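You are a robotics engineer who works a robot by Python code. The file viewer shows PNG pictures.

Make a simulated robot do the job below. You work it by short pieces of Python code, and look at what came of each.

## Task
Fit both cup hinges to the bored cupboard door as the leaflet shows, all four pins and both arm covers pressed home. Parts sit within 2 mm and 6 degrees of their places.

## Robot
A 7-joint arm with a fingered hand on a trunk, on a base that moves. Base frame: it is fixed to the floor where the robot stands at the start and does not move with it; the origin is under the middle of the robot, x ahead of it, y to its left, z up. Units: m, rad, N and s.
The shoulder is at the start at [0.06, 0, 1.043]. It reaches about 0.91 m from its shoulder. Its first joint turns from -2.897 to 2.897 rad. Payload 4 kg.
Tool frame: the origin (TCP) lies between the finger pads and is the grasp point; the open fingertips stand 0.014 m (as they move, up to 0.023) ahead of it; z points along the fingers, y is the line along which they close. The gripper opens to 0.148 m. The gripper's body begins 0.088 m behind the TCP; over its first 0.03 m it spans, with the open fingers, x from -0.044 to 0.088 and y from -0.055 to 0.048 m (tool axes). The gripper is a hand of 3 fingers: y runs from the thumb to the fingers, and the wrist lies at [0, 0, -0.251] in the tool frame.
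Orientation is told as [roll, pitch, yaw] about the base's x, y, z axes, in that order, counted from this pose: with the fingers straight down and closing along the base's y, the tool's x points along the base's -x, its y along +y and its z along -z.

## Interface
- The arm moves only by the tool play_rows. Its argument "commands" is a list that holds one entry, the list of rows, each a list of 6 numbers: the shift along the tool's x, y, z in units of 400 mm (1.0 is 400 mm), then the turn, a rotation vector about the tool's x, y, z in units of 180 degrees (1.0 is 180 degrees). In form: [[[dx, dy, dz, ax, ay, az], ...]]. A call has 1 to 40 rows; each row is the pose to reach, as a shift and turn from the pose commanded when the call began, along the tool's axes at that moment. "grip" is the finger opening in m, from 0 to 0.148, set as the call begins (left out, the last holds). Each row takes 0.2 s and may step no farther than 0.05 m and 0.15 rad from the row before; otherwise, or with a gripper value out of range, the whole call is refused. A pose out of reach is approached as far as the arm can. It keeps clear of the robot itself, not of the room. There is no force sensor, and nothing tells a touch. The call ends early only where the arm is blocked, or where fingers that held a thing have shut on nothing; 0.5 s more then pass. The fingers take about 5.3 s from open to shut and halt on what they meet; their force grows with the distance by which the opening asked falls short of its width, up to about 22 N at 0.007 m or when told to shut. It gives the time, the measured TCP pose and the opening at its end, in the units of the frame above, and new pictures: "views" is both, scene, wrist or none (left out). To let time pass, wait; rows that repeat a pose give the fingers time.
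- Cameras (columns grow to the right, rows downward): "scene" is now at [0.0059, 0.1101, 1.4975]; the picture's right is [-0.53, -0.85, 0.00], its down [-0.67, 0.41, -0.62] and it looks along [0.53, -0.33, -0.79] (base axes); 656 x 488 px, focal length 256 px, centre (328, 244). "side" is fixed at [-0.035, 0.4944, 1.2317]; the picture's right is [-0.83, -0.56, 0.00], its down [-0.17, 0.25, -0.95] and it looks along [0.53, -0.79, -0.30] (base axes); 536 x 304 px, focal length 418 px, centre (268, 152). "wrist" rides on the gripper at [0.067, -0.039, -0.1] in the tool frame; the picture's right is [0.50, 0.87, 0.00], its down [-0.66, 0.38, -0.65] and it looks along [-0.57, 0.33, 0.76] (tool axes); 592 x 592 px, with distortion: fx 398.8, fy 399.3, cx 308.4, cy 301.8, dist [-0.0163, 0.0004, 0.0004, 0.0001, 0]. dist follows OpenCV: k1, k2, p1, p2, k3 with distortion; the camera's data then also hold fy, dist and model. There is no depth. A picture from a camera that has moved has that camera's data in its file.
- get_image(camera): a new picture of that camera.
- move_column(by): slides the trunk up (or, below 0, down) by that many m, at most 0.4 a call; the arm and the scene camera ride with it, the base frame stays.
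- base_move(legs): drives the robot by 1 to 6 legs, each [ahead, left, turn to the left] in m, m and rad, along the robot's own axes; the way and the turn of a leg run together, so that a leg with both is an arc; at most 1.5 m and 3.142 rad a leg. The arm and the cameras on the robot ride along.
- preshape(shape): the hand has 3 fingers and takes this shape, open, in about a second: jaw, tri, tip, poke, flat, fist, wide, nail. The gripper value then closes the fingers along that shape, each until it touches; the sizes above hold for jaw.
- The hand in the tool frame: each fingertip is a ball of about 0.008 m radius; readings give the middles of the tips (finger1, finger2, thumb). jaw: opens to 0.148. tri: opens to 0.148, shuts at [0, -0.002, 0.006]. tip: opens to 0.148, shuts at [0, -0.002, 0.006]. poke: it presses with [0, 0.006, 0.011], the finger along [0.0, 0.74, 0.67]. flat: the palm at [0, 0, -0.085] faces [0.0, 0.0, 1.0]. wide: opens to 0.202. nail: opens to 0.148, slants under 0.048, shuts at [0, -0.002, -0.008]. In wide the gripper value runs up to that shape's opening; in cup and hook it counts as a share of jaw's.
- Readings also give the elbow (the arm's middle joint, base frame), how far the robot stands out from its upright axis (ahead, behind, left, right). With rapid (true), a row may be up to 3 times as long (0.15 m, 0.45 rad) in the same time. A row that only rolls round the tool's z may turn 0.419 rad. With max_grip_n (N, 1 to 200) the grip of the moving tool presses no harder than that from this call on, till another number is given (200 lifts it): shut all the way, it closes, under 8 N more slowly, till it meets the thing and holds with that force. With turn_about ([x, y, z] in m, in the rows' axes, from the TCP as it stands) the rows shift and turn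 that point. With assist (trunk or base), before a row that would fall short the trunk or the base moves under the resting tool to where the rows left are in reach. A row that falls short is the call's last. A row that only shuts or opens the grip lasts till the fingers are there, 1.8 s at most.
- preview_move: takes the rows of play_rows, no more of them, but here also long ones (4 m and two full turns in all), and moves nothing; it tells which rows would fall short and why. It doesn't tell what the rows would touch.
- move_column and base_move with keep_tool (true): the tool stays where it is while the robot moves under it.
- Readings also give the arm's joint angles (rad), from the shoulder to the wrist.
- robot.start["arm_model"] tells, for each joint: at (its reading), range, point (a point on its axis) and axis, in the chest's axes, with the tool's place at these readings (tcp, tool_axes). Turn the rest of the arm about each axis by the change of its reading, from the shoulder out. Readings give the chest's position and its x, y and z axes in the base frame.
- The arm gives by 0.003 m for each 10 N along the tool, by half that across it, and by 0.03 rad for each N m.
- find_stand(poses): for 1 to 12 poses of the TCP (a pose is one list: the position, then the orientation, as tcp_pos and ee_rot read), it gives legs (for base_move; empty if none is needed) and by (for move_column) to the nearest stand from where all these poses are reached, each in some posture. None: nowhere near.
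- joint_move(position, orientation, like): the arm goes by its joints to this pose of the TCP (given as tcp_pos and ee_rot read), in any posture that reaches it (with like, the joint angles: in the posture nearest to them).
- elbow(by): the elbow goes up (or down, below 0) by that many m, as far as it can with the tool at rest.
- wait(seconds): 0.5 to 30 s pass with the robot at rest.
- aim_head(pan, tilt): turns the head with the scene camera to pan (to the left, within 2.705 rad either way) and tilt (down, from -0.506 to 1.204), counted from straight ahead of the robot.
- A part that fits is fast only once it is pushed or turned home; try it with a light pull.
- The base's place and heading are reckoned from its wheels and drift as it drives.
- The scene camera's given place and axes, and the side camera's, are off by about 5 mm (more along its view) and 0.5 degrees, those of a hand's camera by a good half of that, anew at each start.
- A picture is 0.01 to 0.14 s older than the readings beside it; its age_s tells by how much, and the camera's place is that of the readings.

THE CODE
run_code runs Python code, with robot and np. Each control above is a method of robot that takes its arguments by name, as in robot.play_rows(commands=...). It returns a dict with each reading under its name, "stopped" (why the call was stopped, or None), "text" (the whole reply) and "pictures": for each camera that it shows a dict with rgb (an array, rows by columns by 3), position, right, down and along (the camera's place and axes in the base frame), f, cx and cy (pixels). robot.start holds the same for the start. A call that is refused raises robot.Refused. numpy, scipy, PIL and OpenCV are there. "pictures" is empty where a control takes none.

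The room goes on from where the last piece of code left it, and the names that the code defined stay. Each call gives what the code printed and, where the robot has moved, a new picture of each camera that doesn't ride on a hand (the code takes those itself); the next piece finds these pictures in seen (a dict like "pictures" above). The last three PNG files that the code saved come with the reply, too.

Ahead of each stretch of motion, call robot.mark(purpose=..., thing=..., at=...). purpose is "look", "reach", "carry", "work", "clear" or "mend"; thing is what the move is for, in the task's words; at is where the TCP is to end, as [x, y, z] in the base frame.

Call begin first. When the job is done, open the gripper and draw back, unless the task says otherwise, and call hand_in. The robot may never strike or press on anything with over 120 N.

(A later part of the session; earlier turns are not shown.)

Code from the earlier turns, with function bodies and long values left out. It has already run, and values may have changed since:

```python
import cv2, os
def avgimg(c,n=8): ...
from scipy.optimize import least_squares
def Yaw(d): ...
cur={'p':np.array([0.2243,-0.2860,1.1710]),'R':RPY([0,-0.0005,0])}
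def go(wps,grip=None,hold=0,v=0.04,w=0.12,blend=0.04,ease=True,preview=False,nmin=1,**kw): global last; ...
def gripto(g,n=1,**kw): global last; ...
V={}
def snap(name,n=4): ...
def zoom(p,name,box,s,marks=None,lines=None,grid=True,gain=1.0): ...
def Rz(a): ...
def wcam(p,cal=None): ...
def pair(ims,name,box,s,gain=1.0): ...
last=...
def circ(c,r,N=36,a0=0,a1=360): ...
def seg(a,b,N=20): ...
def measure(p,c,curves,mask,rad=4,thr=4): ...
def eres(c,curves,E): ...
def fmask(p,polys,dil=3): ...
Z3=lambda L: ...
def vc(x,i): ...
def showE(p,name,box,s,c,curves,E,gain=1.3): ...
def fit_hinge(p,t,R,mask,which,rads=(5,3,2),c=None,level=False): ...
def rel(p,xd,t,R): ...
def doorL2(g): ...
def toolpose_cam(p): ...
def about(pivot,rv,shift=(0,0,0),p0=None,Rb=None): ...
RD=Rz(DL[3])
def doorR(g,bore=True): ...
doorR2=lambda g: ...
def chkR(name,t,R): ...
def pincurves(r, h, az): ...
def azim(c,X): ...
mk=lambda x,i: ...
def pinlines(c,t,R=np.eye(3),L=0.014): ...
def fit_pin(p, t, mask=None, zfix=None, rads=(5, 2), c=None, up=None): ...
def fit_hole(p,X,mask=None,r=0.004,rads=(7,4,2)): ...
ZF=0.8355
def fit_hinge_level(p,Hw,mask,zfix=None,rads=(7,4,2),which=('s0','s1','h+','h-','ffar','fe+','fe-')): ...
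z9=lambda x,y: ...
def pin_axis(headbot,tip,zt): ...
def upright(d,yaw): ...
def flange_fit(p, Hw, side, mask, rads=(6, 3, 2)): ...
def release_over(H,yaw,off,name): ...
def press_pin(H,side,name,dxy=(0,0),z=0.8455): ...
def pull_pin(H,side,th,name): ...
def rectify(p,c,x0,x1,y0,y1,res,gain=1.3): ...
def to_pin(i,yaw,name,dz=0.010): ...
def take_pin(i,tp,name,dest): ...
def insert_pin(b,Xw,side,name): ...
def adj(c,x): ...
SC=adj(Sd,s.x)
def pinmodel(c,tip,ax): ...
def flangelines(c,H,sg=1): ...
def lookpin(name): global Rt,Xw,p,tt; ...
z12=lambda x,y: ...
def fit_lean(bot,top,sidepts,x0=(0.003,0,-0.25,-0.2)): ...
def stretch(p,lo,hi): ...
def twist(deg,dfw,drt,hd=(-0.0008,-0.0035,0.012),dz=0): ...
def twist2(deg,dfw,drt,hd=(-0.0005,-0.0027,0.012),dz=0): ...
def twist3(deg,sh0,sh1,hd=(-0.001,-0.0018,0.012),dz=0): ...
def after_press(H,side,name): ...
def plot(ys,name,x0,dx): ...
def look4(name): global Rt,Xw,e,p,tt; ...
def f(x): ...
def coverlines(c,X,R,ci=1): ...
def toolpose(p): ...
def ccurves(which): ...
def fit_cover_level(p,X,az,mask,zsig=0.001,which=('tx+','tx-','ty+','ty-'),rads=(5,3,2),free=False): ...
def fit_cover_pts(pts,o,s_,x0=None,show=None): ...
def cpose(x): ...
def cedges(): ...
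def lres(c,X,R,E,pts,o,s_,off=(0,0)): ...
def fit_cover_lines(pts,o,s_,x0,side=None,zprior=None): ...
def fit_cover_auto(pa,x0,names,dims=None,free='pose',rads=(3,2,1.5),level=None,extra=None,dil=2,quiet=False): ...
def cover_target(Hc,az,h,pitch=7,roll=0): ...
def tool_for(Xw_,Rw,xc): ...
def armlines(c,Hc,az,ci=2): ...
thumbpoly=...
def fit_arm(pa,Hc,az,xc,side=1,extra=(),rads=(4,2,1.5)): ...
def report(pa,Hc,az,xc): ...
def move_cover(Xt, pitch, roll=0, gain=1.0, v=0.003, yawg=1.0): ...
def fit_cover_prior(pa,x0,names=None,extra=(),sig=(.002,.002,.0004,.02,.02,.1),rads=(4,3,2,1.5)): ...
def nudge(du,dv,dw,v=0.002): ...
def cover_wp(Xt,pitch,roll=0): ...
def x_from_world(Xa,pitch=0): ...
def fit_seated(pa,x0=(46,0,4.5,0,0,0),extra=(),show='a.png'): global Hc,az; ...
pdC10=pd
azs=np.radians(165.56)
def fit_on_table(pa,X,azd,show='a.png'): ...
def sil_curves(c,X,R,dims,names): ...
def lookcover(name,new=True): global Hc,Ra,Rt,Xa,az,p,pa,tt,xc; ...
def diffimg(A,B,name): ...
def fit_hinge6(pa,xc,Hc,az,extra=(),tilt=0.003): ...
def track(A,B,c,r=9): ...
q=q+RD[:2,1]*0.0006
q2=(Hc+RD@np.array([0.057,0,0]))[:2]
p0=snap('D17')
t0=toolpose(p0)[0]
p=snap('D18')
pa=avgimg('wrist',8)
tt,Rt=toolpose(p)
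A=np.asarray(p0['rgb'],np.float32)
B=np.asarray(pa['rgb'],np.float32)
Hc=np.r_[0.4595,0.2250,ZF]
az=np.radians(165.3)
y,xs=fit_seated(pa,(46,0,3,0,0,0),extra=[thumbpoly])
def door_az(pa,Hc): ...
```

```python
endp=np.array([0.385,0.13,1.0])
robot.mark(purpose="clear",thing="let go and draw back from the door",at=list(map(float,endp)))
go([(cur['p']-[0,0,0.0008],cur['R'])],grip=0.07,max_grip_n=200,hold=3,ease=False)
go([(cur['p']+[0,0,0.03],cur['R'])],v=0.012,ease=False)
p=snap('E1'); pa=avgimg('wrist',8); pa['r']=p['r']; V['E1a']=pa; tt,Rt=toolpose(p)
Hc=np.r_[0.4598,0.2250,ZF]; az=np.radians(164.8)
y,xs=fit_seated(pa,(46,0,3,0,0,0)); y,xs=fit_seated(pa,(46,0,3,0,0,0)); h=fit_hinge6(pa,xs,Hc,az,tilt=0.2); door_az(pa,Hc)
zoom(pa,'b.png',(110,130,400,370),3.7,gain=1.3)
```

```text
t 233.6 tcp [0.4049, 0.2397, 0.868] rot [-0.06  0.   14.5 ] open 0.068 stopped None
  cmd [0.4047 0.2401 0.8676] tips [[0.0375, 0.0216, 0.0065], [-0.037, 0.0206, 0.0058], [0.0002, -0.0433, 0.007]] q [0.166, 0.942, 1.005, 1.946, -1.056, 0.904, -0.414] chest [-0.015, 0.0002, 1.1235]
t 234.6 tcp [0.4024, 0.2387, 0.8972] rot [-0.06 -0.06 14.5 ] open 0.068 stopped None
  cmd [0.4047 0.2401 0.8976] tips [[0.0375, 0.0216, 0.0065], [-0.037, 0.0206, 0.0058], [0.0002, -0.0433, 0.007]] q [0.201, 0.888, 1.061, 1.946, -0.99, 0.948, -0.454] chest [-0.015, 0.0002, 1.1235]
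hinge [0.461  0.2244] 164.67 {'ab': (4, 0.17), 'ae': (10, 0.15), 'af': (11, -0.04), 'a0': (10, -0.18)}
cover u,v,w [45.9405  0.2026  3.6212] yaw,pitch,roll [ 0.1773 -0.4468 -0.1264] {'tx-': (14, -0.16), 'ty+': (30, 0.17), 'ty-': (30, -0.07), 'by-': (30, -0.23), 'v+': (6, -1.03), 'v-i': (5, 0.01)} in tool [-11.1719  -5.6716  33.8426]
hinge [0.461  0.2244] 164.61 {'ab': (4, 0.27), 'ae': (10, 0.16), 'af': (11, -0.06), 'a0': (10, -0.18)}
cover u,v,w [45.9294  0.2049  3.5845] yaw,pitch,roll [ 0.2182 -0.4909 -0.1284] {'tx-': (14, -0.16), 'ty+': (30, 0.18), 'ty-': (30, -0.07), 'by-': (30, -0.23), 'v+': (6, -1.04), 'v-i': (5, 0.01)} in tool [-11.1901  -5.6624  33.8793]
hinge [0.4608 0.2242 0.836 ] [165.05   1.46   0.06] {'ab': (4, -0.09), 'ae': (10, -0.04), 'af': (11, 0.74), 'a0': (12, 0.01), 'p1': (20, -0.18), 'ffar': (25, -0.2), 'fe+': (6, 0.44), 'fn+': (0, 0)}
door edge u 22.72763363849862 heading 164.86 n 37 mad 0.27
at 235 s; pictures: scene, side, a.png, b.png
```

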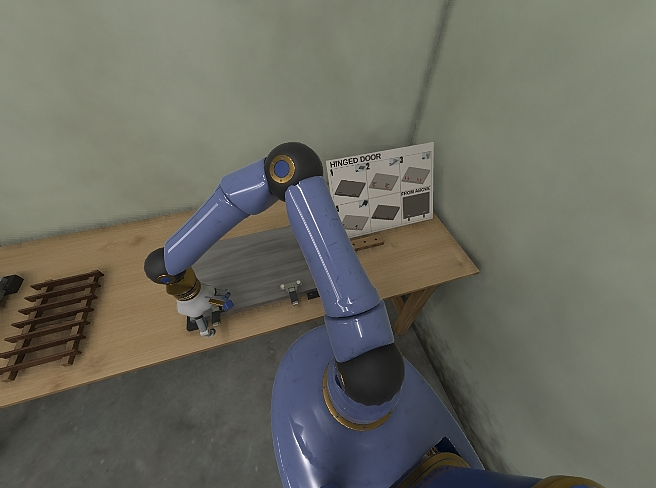

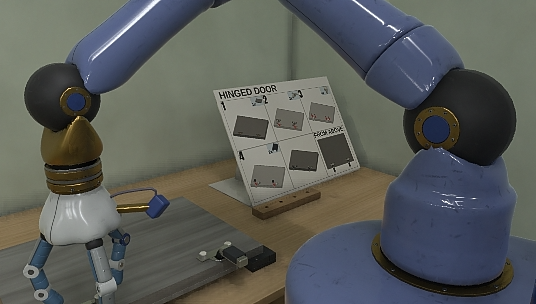

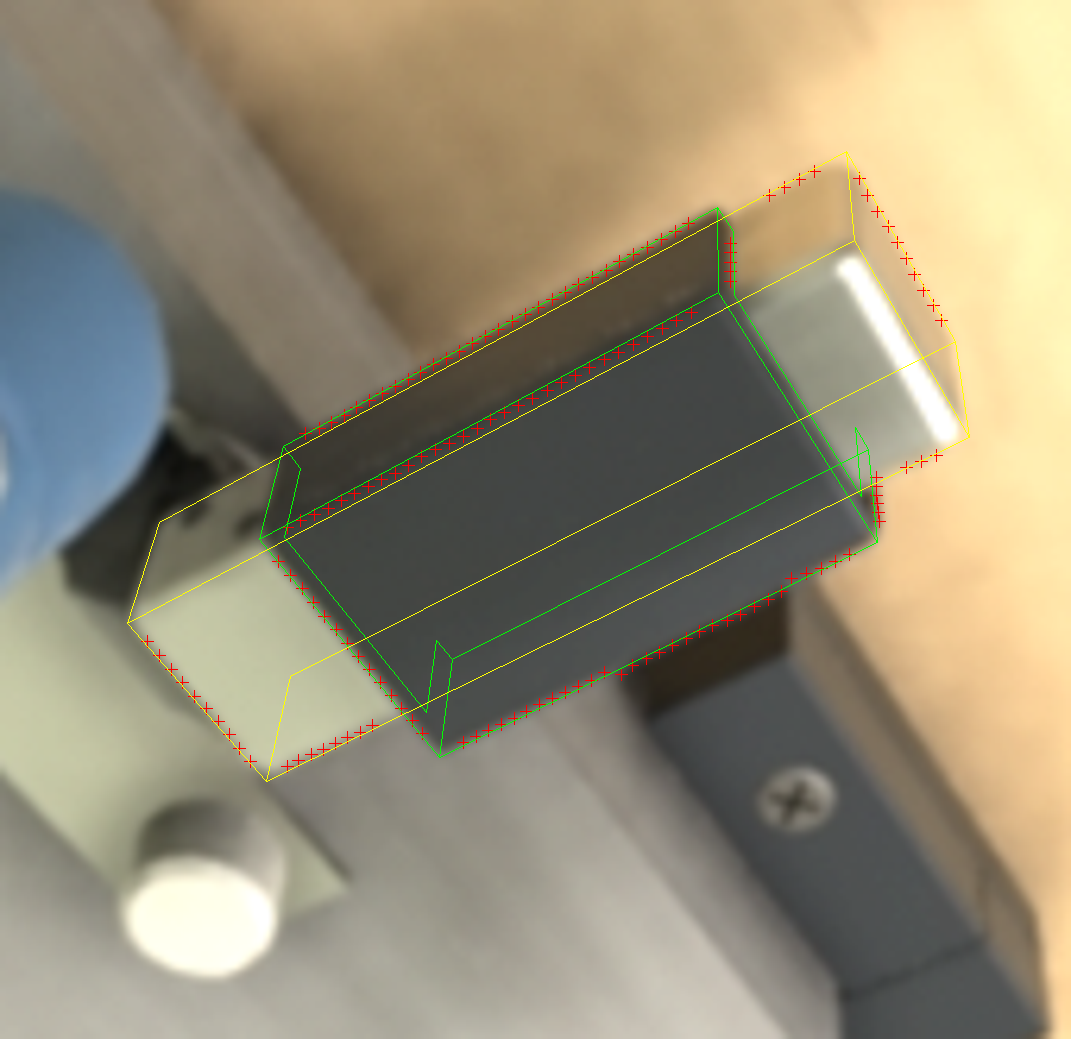

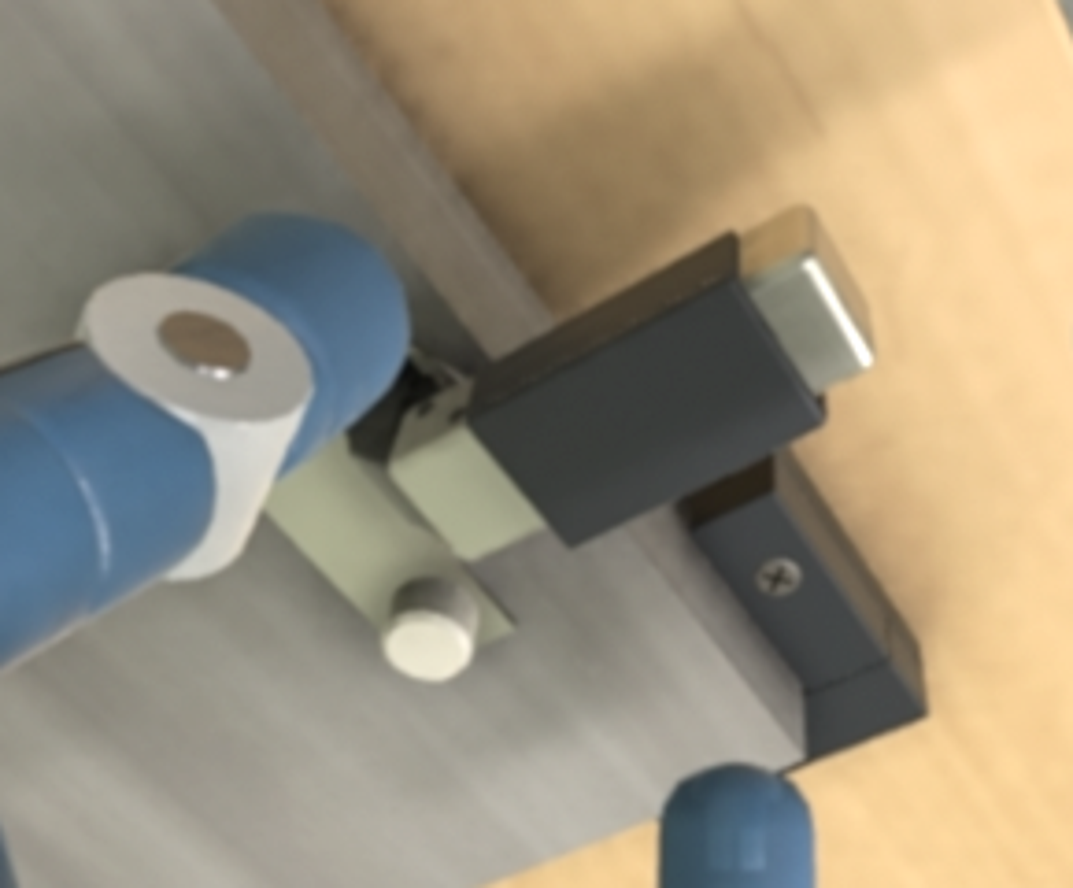

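```python
go([(cur['p']+[0,0,0.03],cur['R']),(endp,Yaw(0))],v=0.025,blend=0.03,grip=0.10)
p=snap('E2'); pa=avgimg('wrist',10); pa['r']=p['r']; V['E2a']=pa; c=wcam(p)
zoom(pa,'a.png',(0,0,592,592),1.8,gain=1.2)
pd=avgimg('side',16); ps=avgimg('scene',10)
HRc=np.r_[0.4000,0.0032,ZF]; HLc=np.r_[0.4600,0.2245,ZF]
L=[]
for Hq,a_ in((HRc,azs),(HLc,np.radians(164.8))):
    for v_ in(-.026,.026): L+=pinlines(SC,Hq+RD@np.array([-.0095,v_,.008]))
    L+=coverlines(SC,Hq+Rz(a_)@np.array([.046,0,.027]),Rz(a_))
zoom(pd,'b.png',(190,232,256,276),16,gain=1.6,lines=L)
zoom(pd,'c.png',(78,274,122,304),24,gain=1.6,lines=L+flangelines(SC,HLc+RD@np.array([-.0095,.026,0])))
```

```text
t 236.7 tcp [0.3836, 0.1299, 1.0015] rot [-0.17  0.   -0.11] open 0.0979 stopped None
  cmd [0.385 0.13  1.   ] tips [[0.0507, 0.0283, 0.0058], [-0.0502, 0.0292, 0.0057], [0.0002, -0.058, 0.0064]] q [0.737, 0.588, 1.375, 2.122, -0.698, 1.018, -0.555] chest [-0.0141, 0.0005, 1.1243]
at 237 s; pictures: scene, side, a.png, b.png, c.png
```

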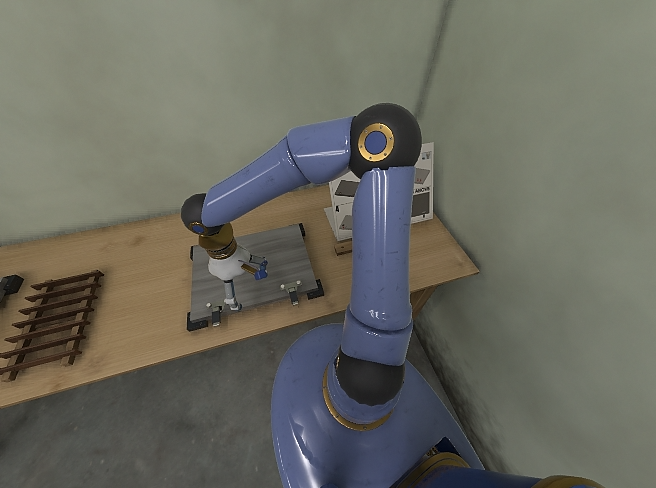

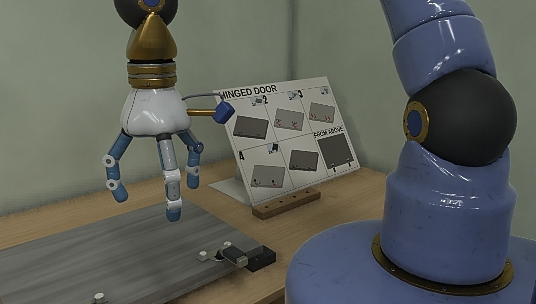

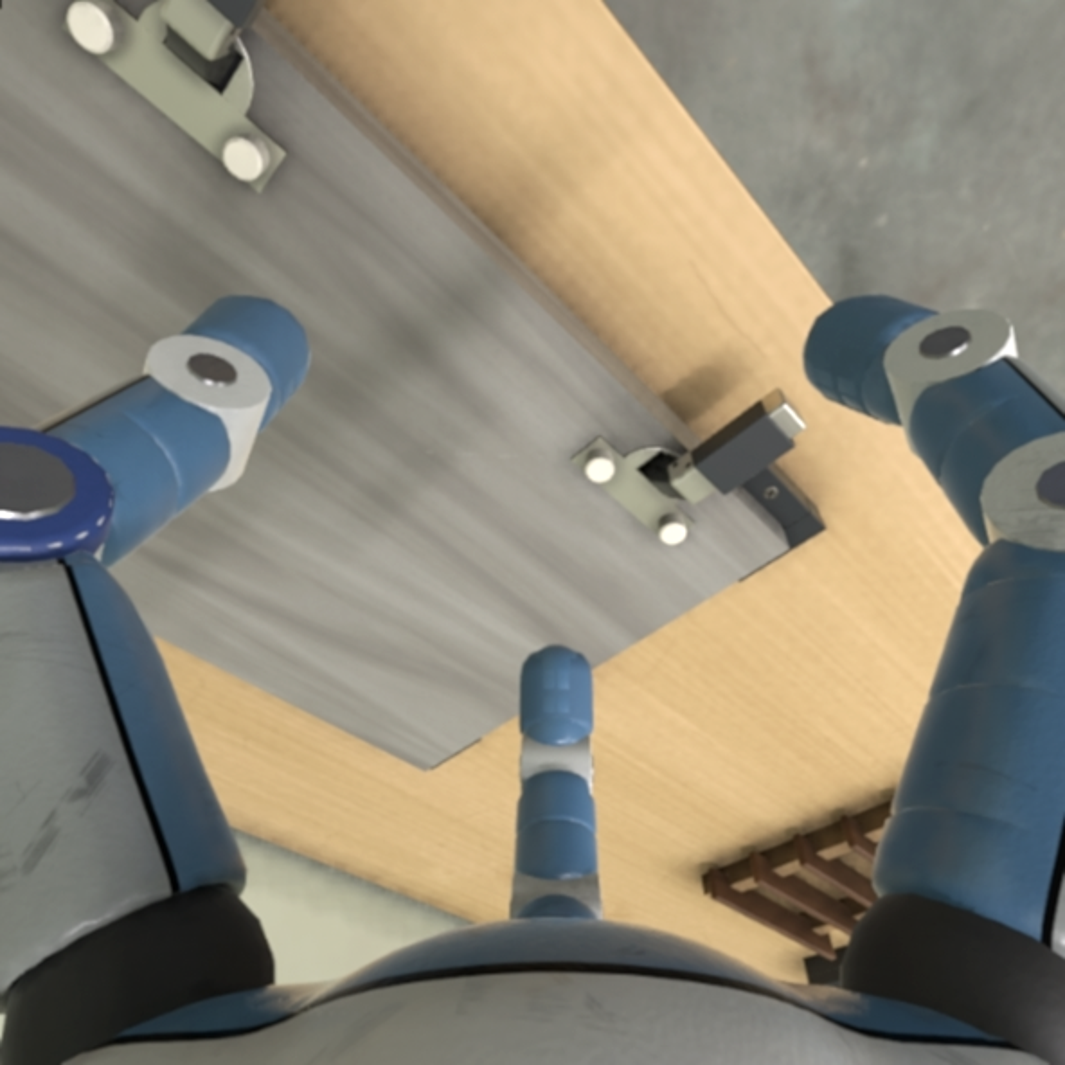

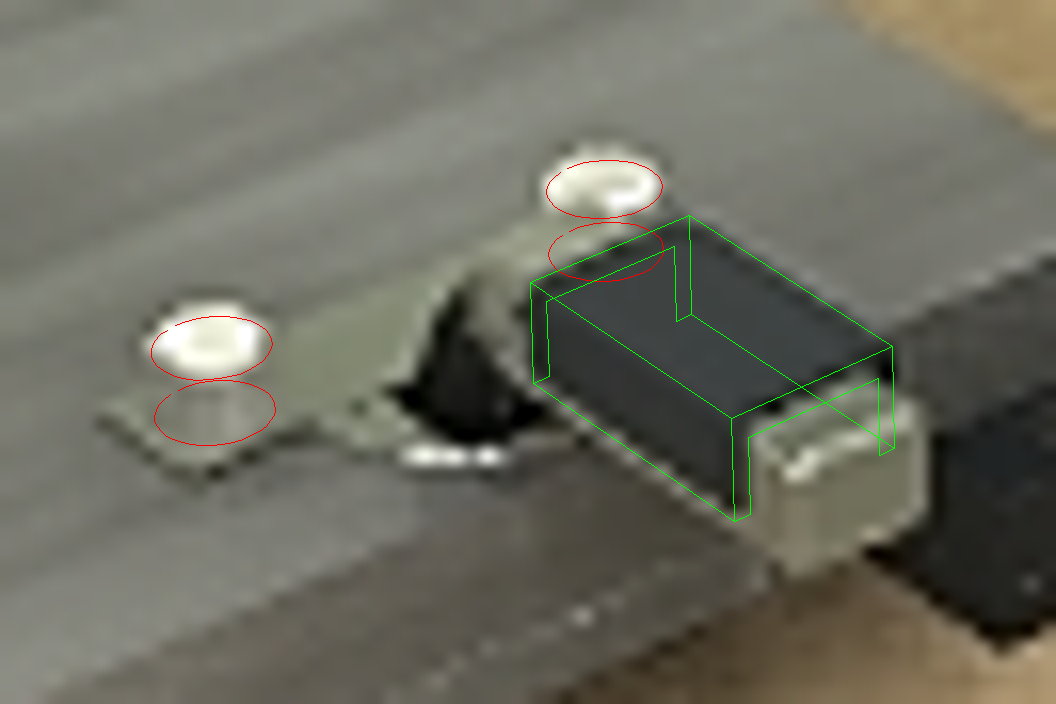

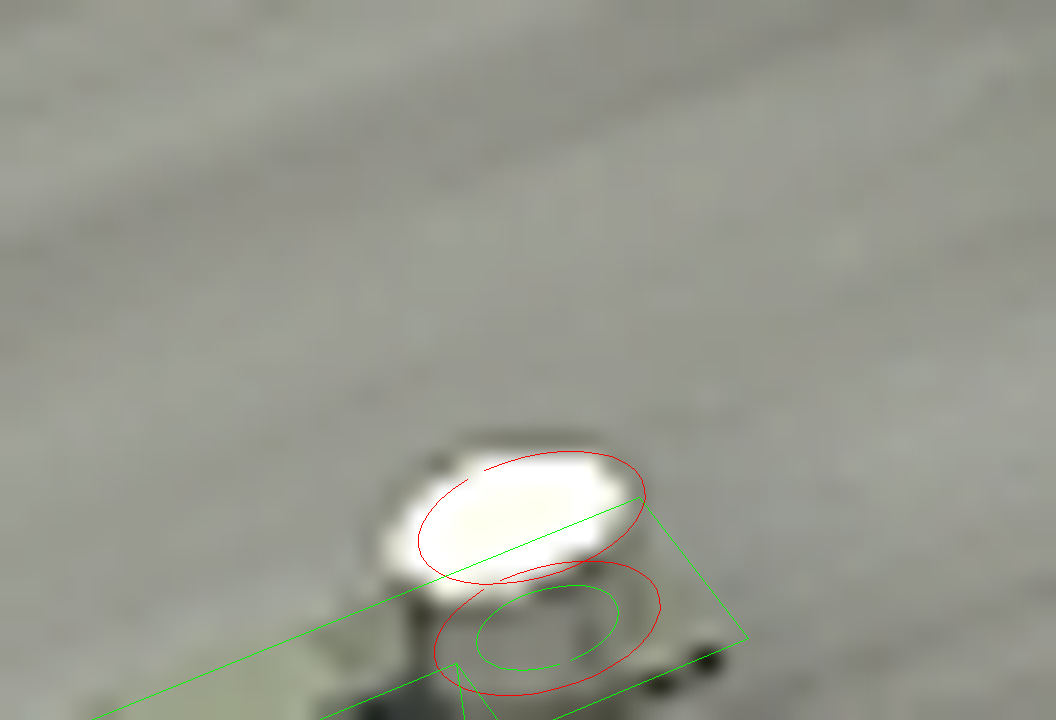

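```python
pair([pdC10,pd],'a.png',(192,234,240,268),15,1.5)
def pin_vs_flange(q,Hq,a_,sg):
    c=wcam(q); m0=fmask(q,[],2); Hh=np.r_[Hq[:2],ZF]+Rz(a_)@np.array([-.0095,sg*.026,0])
    x=Hh[:2].copy(); mk=lambda x:{'t':circ(np.r_[x,ZF+.0078],.0063,24)}
    for rad in(5,3,2):
        E=measure(q,c,mk(x),m0,rad,thr=2); x=least_squares(lambda x:eres(c,mk(x),E)/0.3,x,loss='soft_l1',x_scale=1e-3).x
    return x
for k,Hq,a_ in(('C5a',[.4000,.0032],165.5),('C10a',[.3994,.0022],165.8),('C12a',[.3987,.0028],165.7),('C14a',[.399,.0028],165.7),('D5a',[.4596,.2256],164.8),('D16a',[.4595,.2262],164),('E1a',[.461,.2244],164.7)):
    q=V[k]; x=pin_vs_flange(q,np.array(Hq),np.radians(a_),-1); print(k,end=' '); d=door_az(q,np.array(Hq))
    r=Rz(d[1]).T@np.r_[x-Hq,0]; print('    pin top: from door edge u',((r[0]-d[0])*1000).round(2),' v from hinge',(r[1]*1000).round(2))
c=wcam(pa); L=[]
for Hq,a_ in((HRc,azs),(HLc,np.radians(164.8))):
    hull=[cv2.convexHull(np.vstack(pinlines(c,Hq+RD@np.array([-.0095,v_,.008]))).astype(np.float32))[:,0] for v_ in(-.026,.026)]
    x,l=fit_hinge_level(pa,Hq,fmask(pa,hull,1),zfix=0.0003,rads=(5,3,1.5),which=('ffar','fe+','fe-','fn+','fn-')); L+=l
    for v_ in(-.026,.026): L+=pinlines(c,x[:3]+Rz(x[3])@np.array([-.0095,v_,.008]))
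zoom(pa,'b.png',(25,0,175,115),7,gain=1.3,lines=L); zoom(pa,'c.png',(305,205,455,315),7,gain=1.3,lines=L)
```

```text
C5a door edge u 21.985775416163733 heading 164.7 n 29 mad 0.22
    pin top: from door edge u -31.63  v from hinge -26.52
C10a door edge u 22.31658068138668 heading 164.99 n 31 mad 0.27
    pin top: from door edge u -31.8  v from hinge -26.11
C12a door edge u 22.133492788172006 heading 164.84 n 30 mad 0.09
    pin top: from door edge u -31.58  v from hinge -26.16
C14a door edge u 21.784549866460335 heading 165.02 n 29 mad 0.26
    pin top: from door edge u -31.93  v from hinge -26.11
D5a door edge u 21.983920207196146 heading 164.8 n 39 mad 0.32
    pin top: from door edge u -31.84  v from hinge -26.36
D16a door edge u 22.130775415864463 heading 164.89 n 37 mad 0.19
    pin top: from door edge u -31.77  v from hinge -25.85
E1a door edge u 22.69504740717372 heading 164.86 n 37 mad 0.27
    pin top: from door edge u -31.68  v from hinge -26.07
hinge [0.4003 0.0023 0.8335] 165.31 mad 0.32 {'ffar': 22, 'fe+': 1, 'fe-': 9, 'fn+': 3, 'fn-': 9}
  hole left tool [ -31.6251 -104.0537  166.8287]
  hole right tool [ -18.4335 -154.3524  166.9762]
hinge [0.4593 0.2225 0.8354] 165.05 mad 0.74 {'ffar': 21, 'fe+': 6, 'fe-': 2, 'fn+': 7, 'fn-': 5}
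  hole left tool [-90.7297 116.0502 164.2425]
  hole right tool [-77.3085  65.8122 164.3899]
at 237 s; pictures: a.png, b.png, c.png
```

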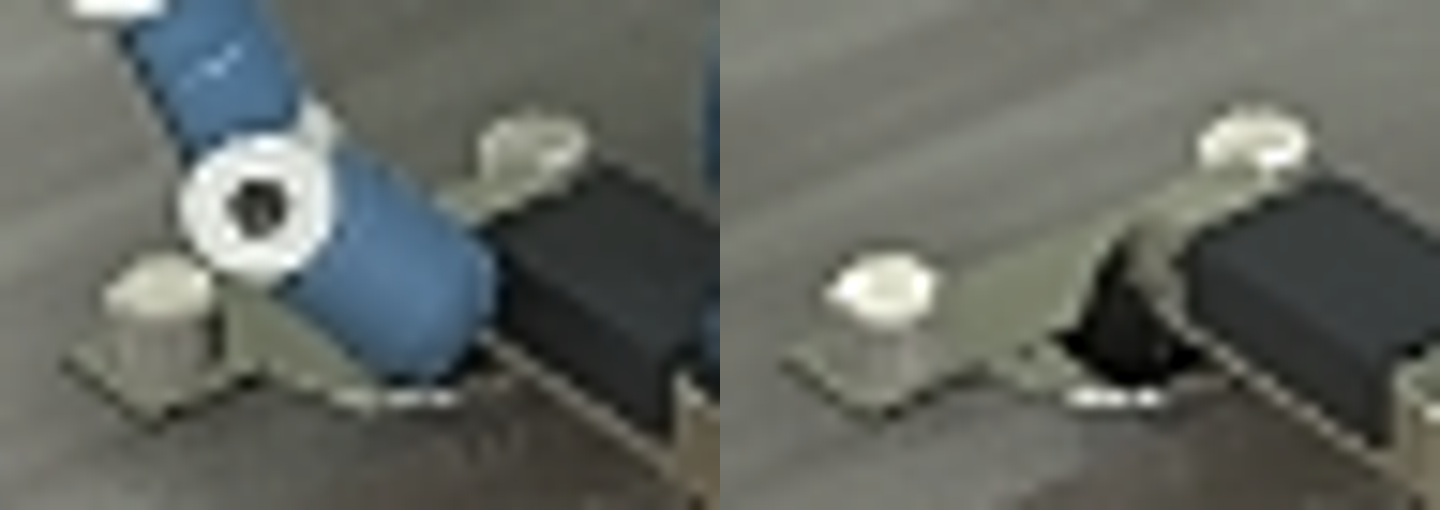

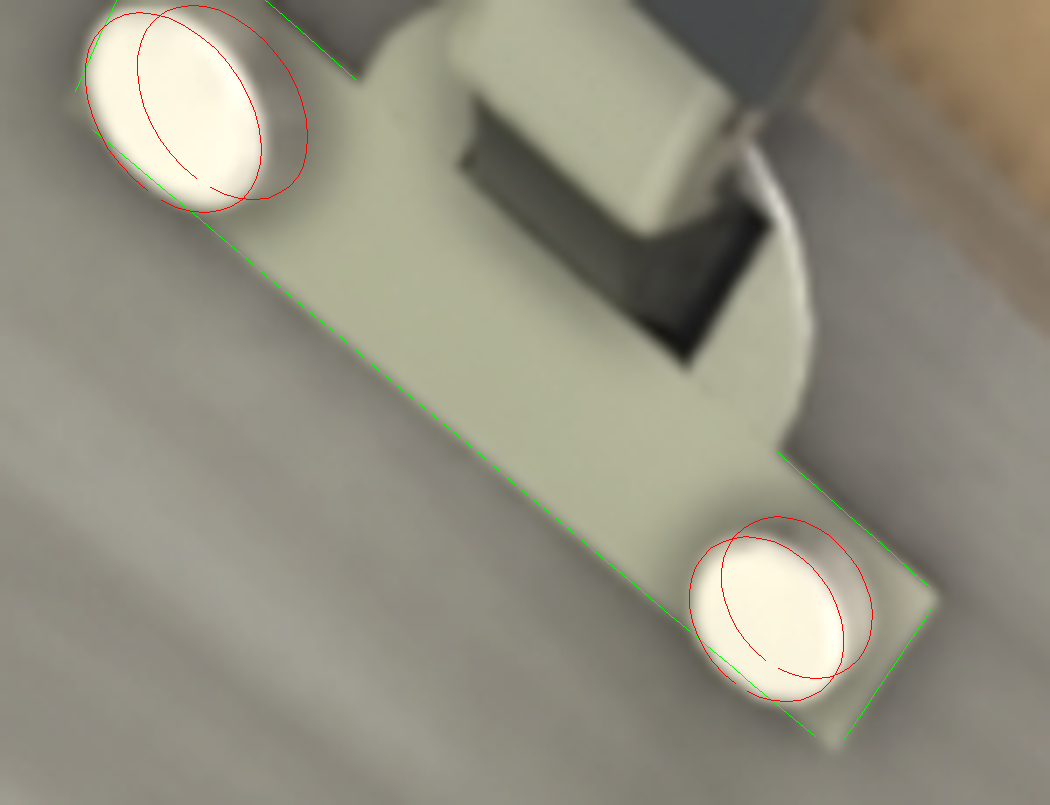

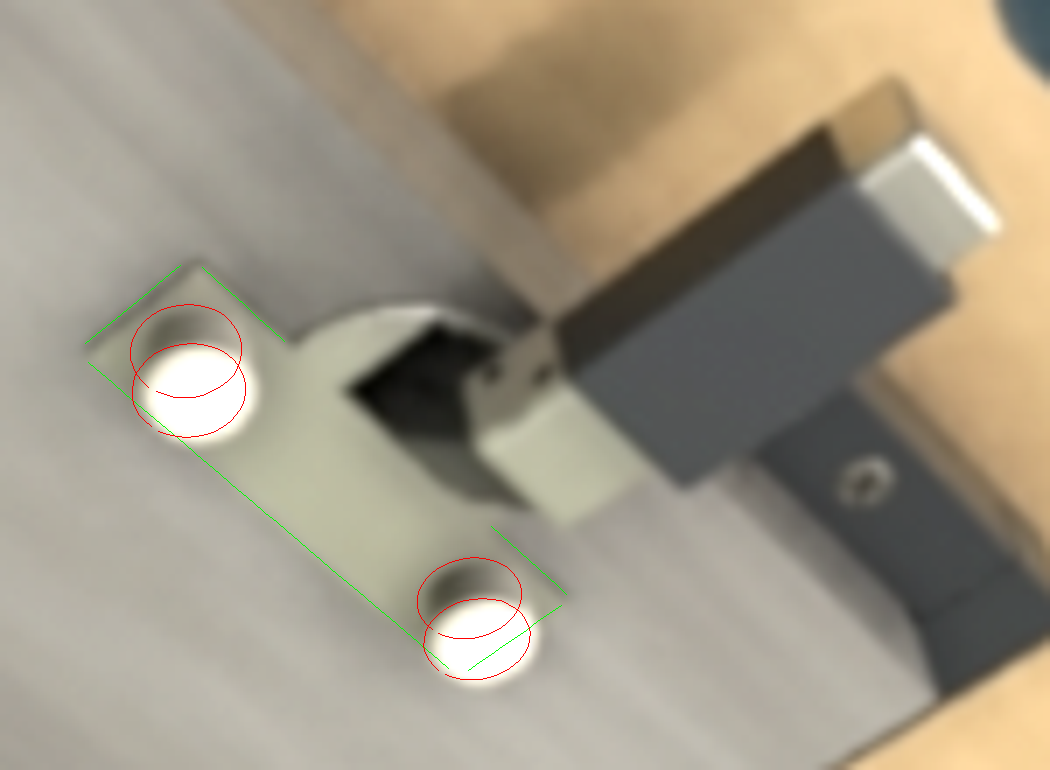

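Request:
hand_in()

```text
Handed in.
```

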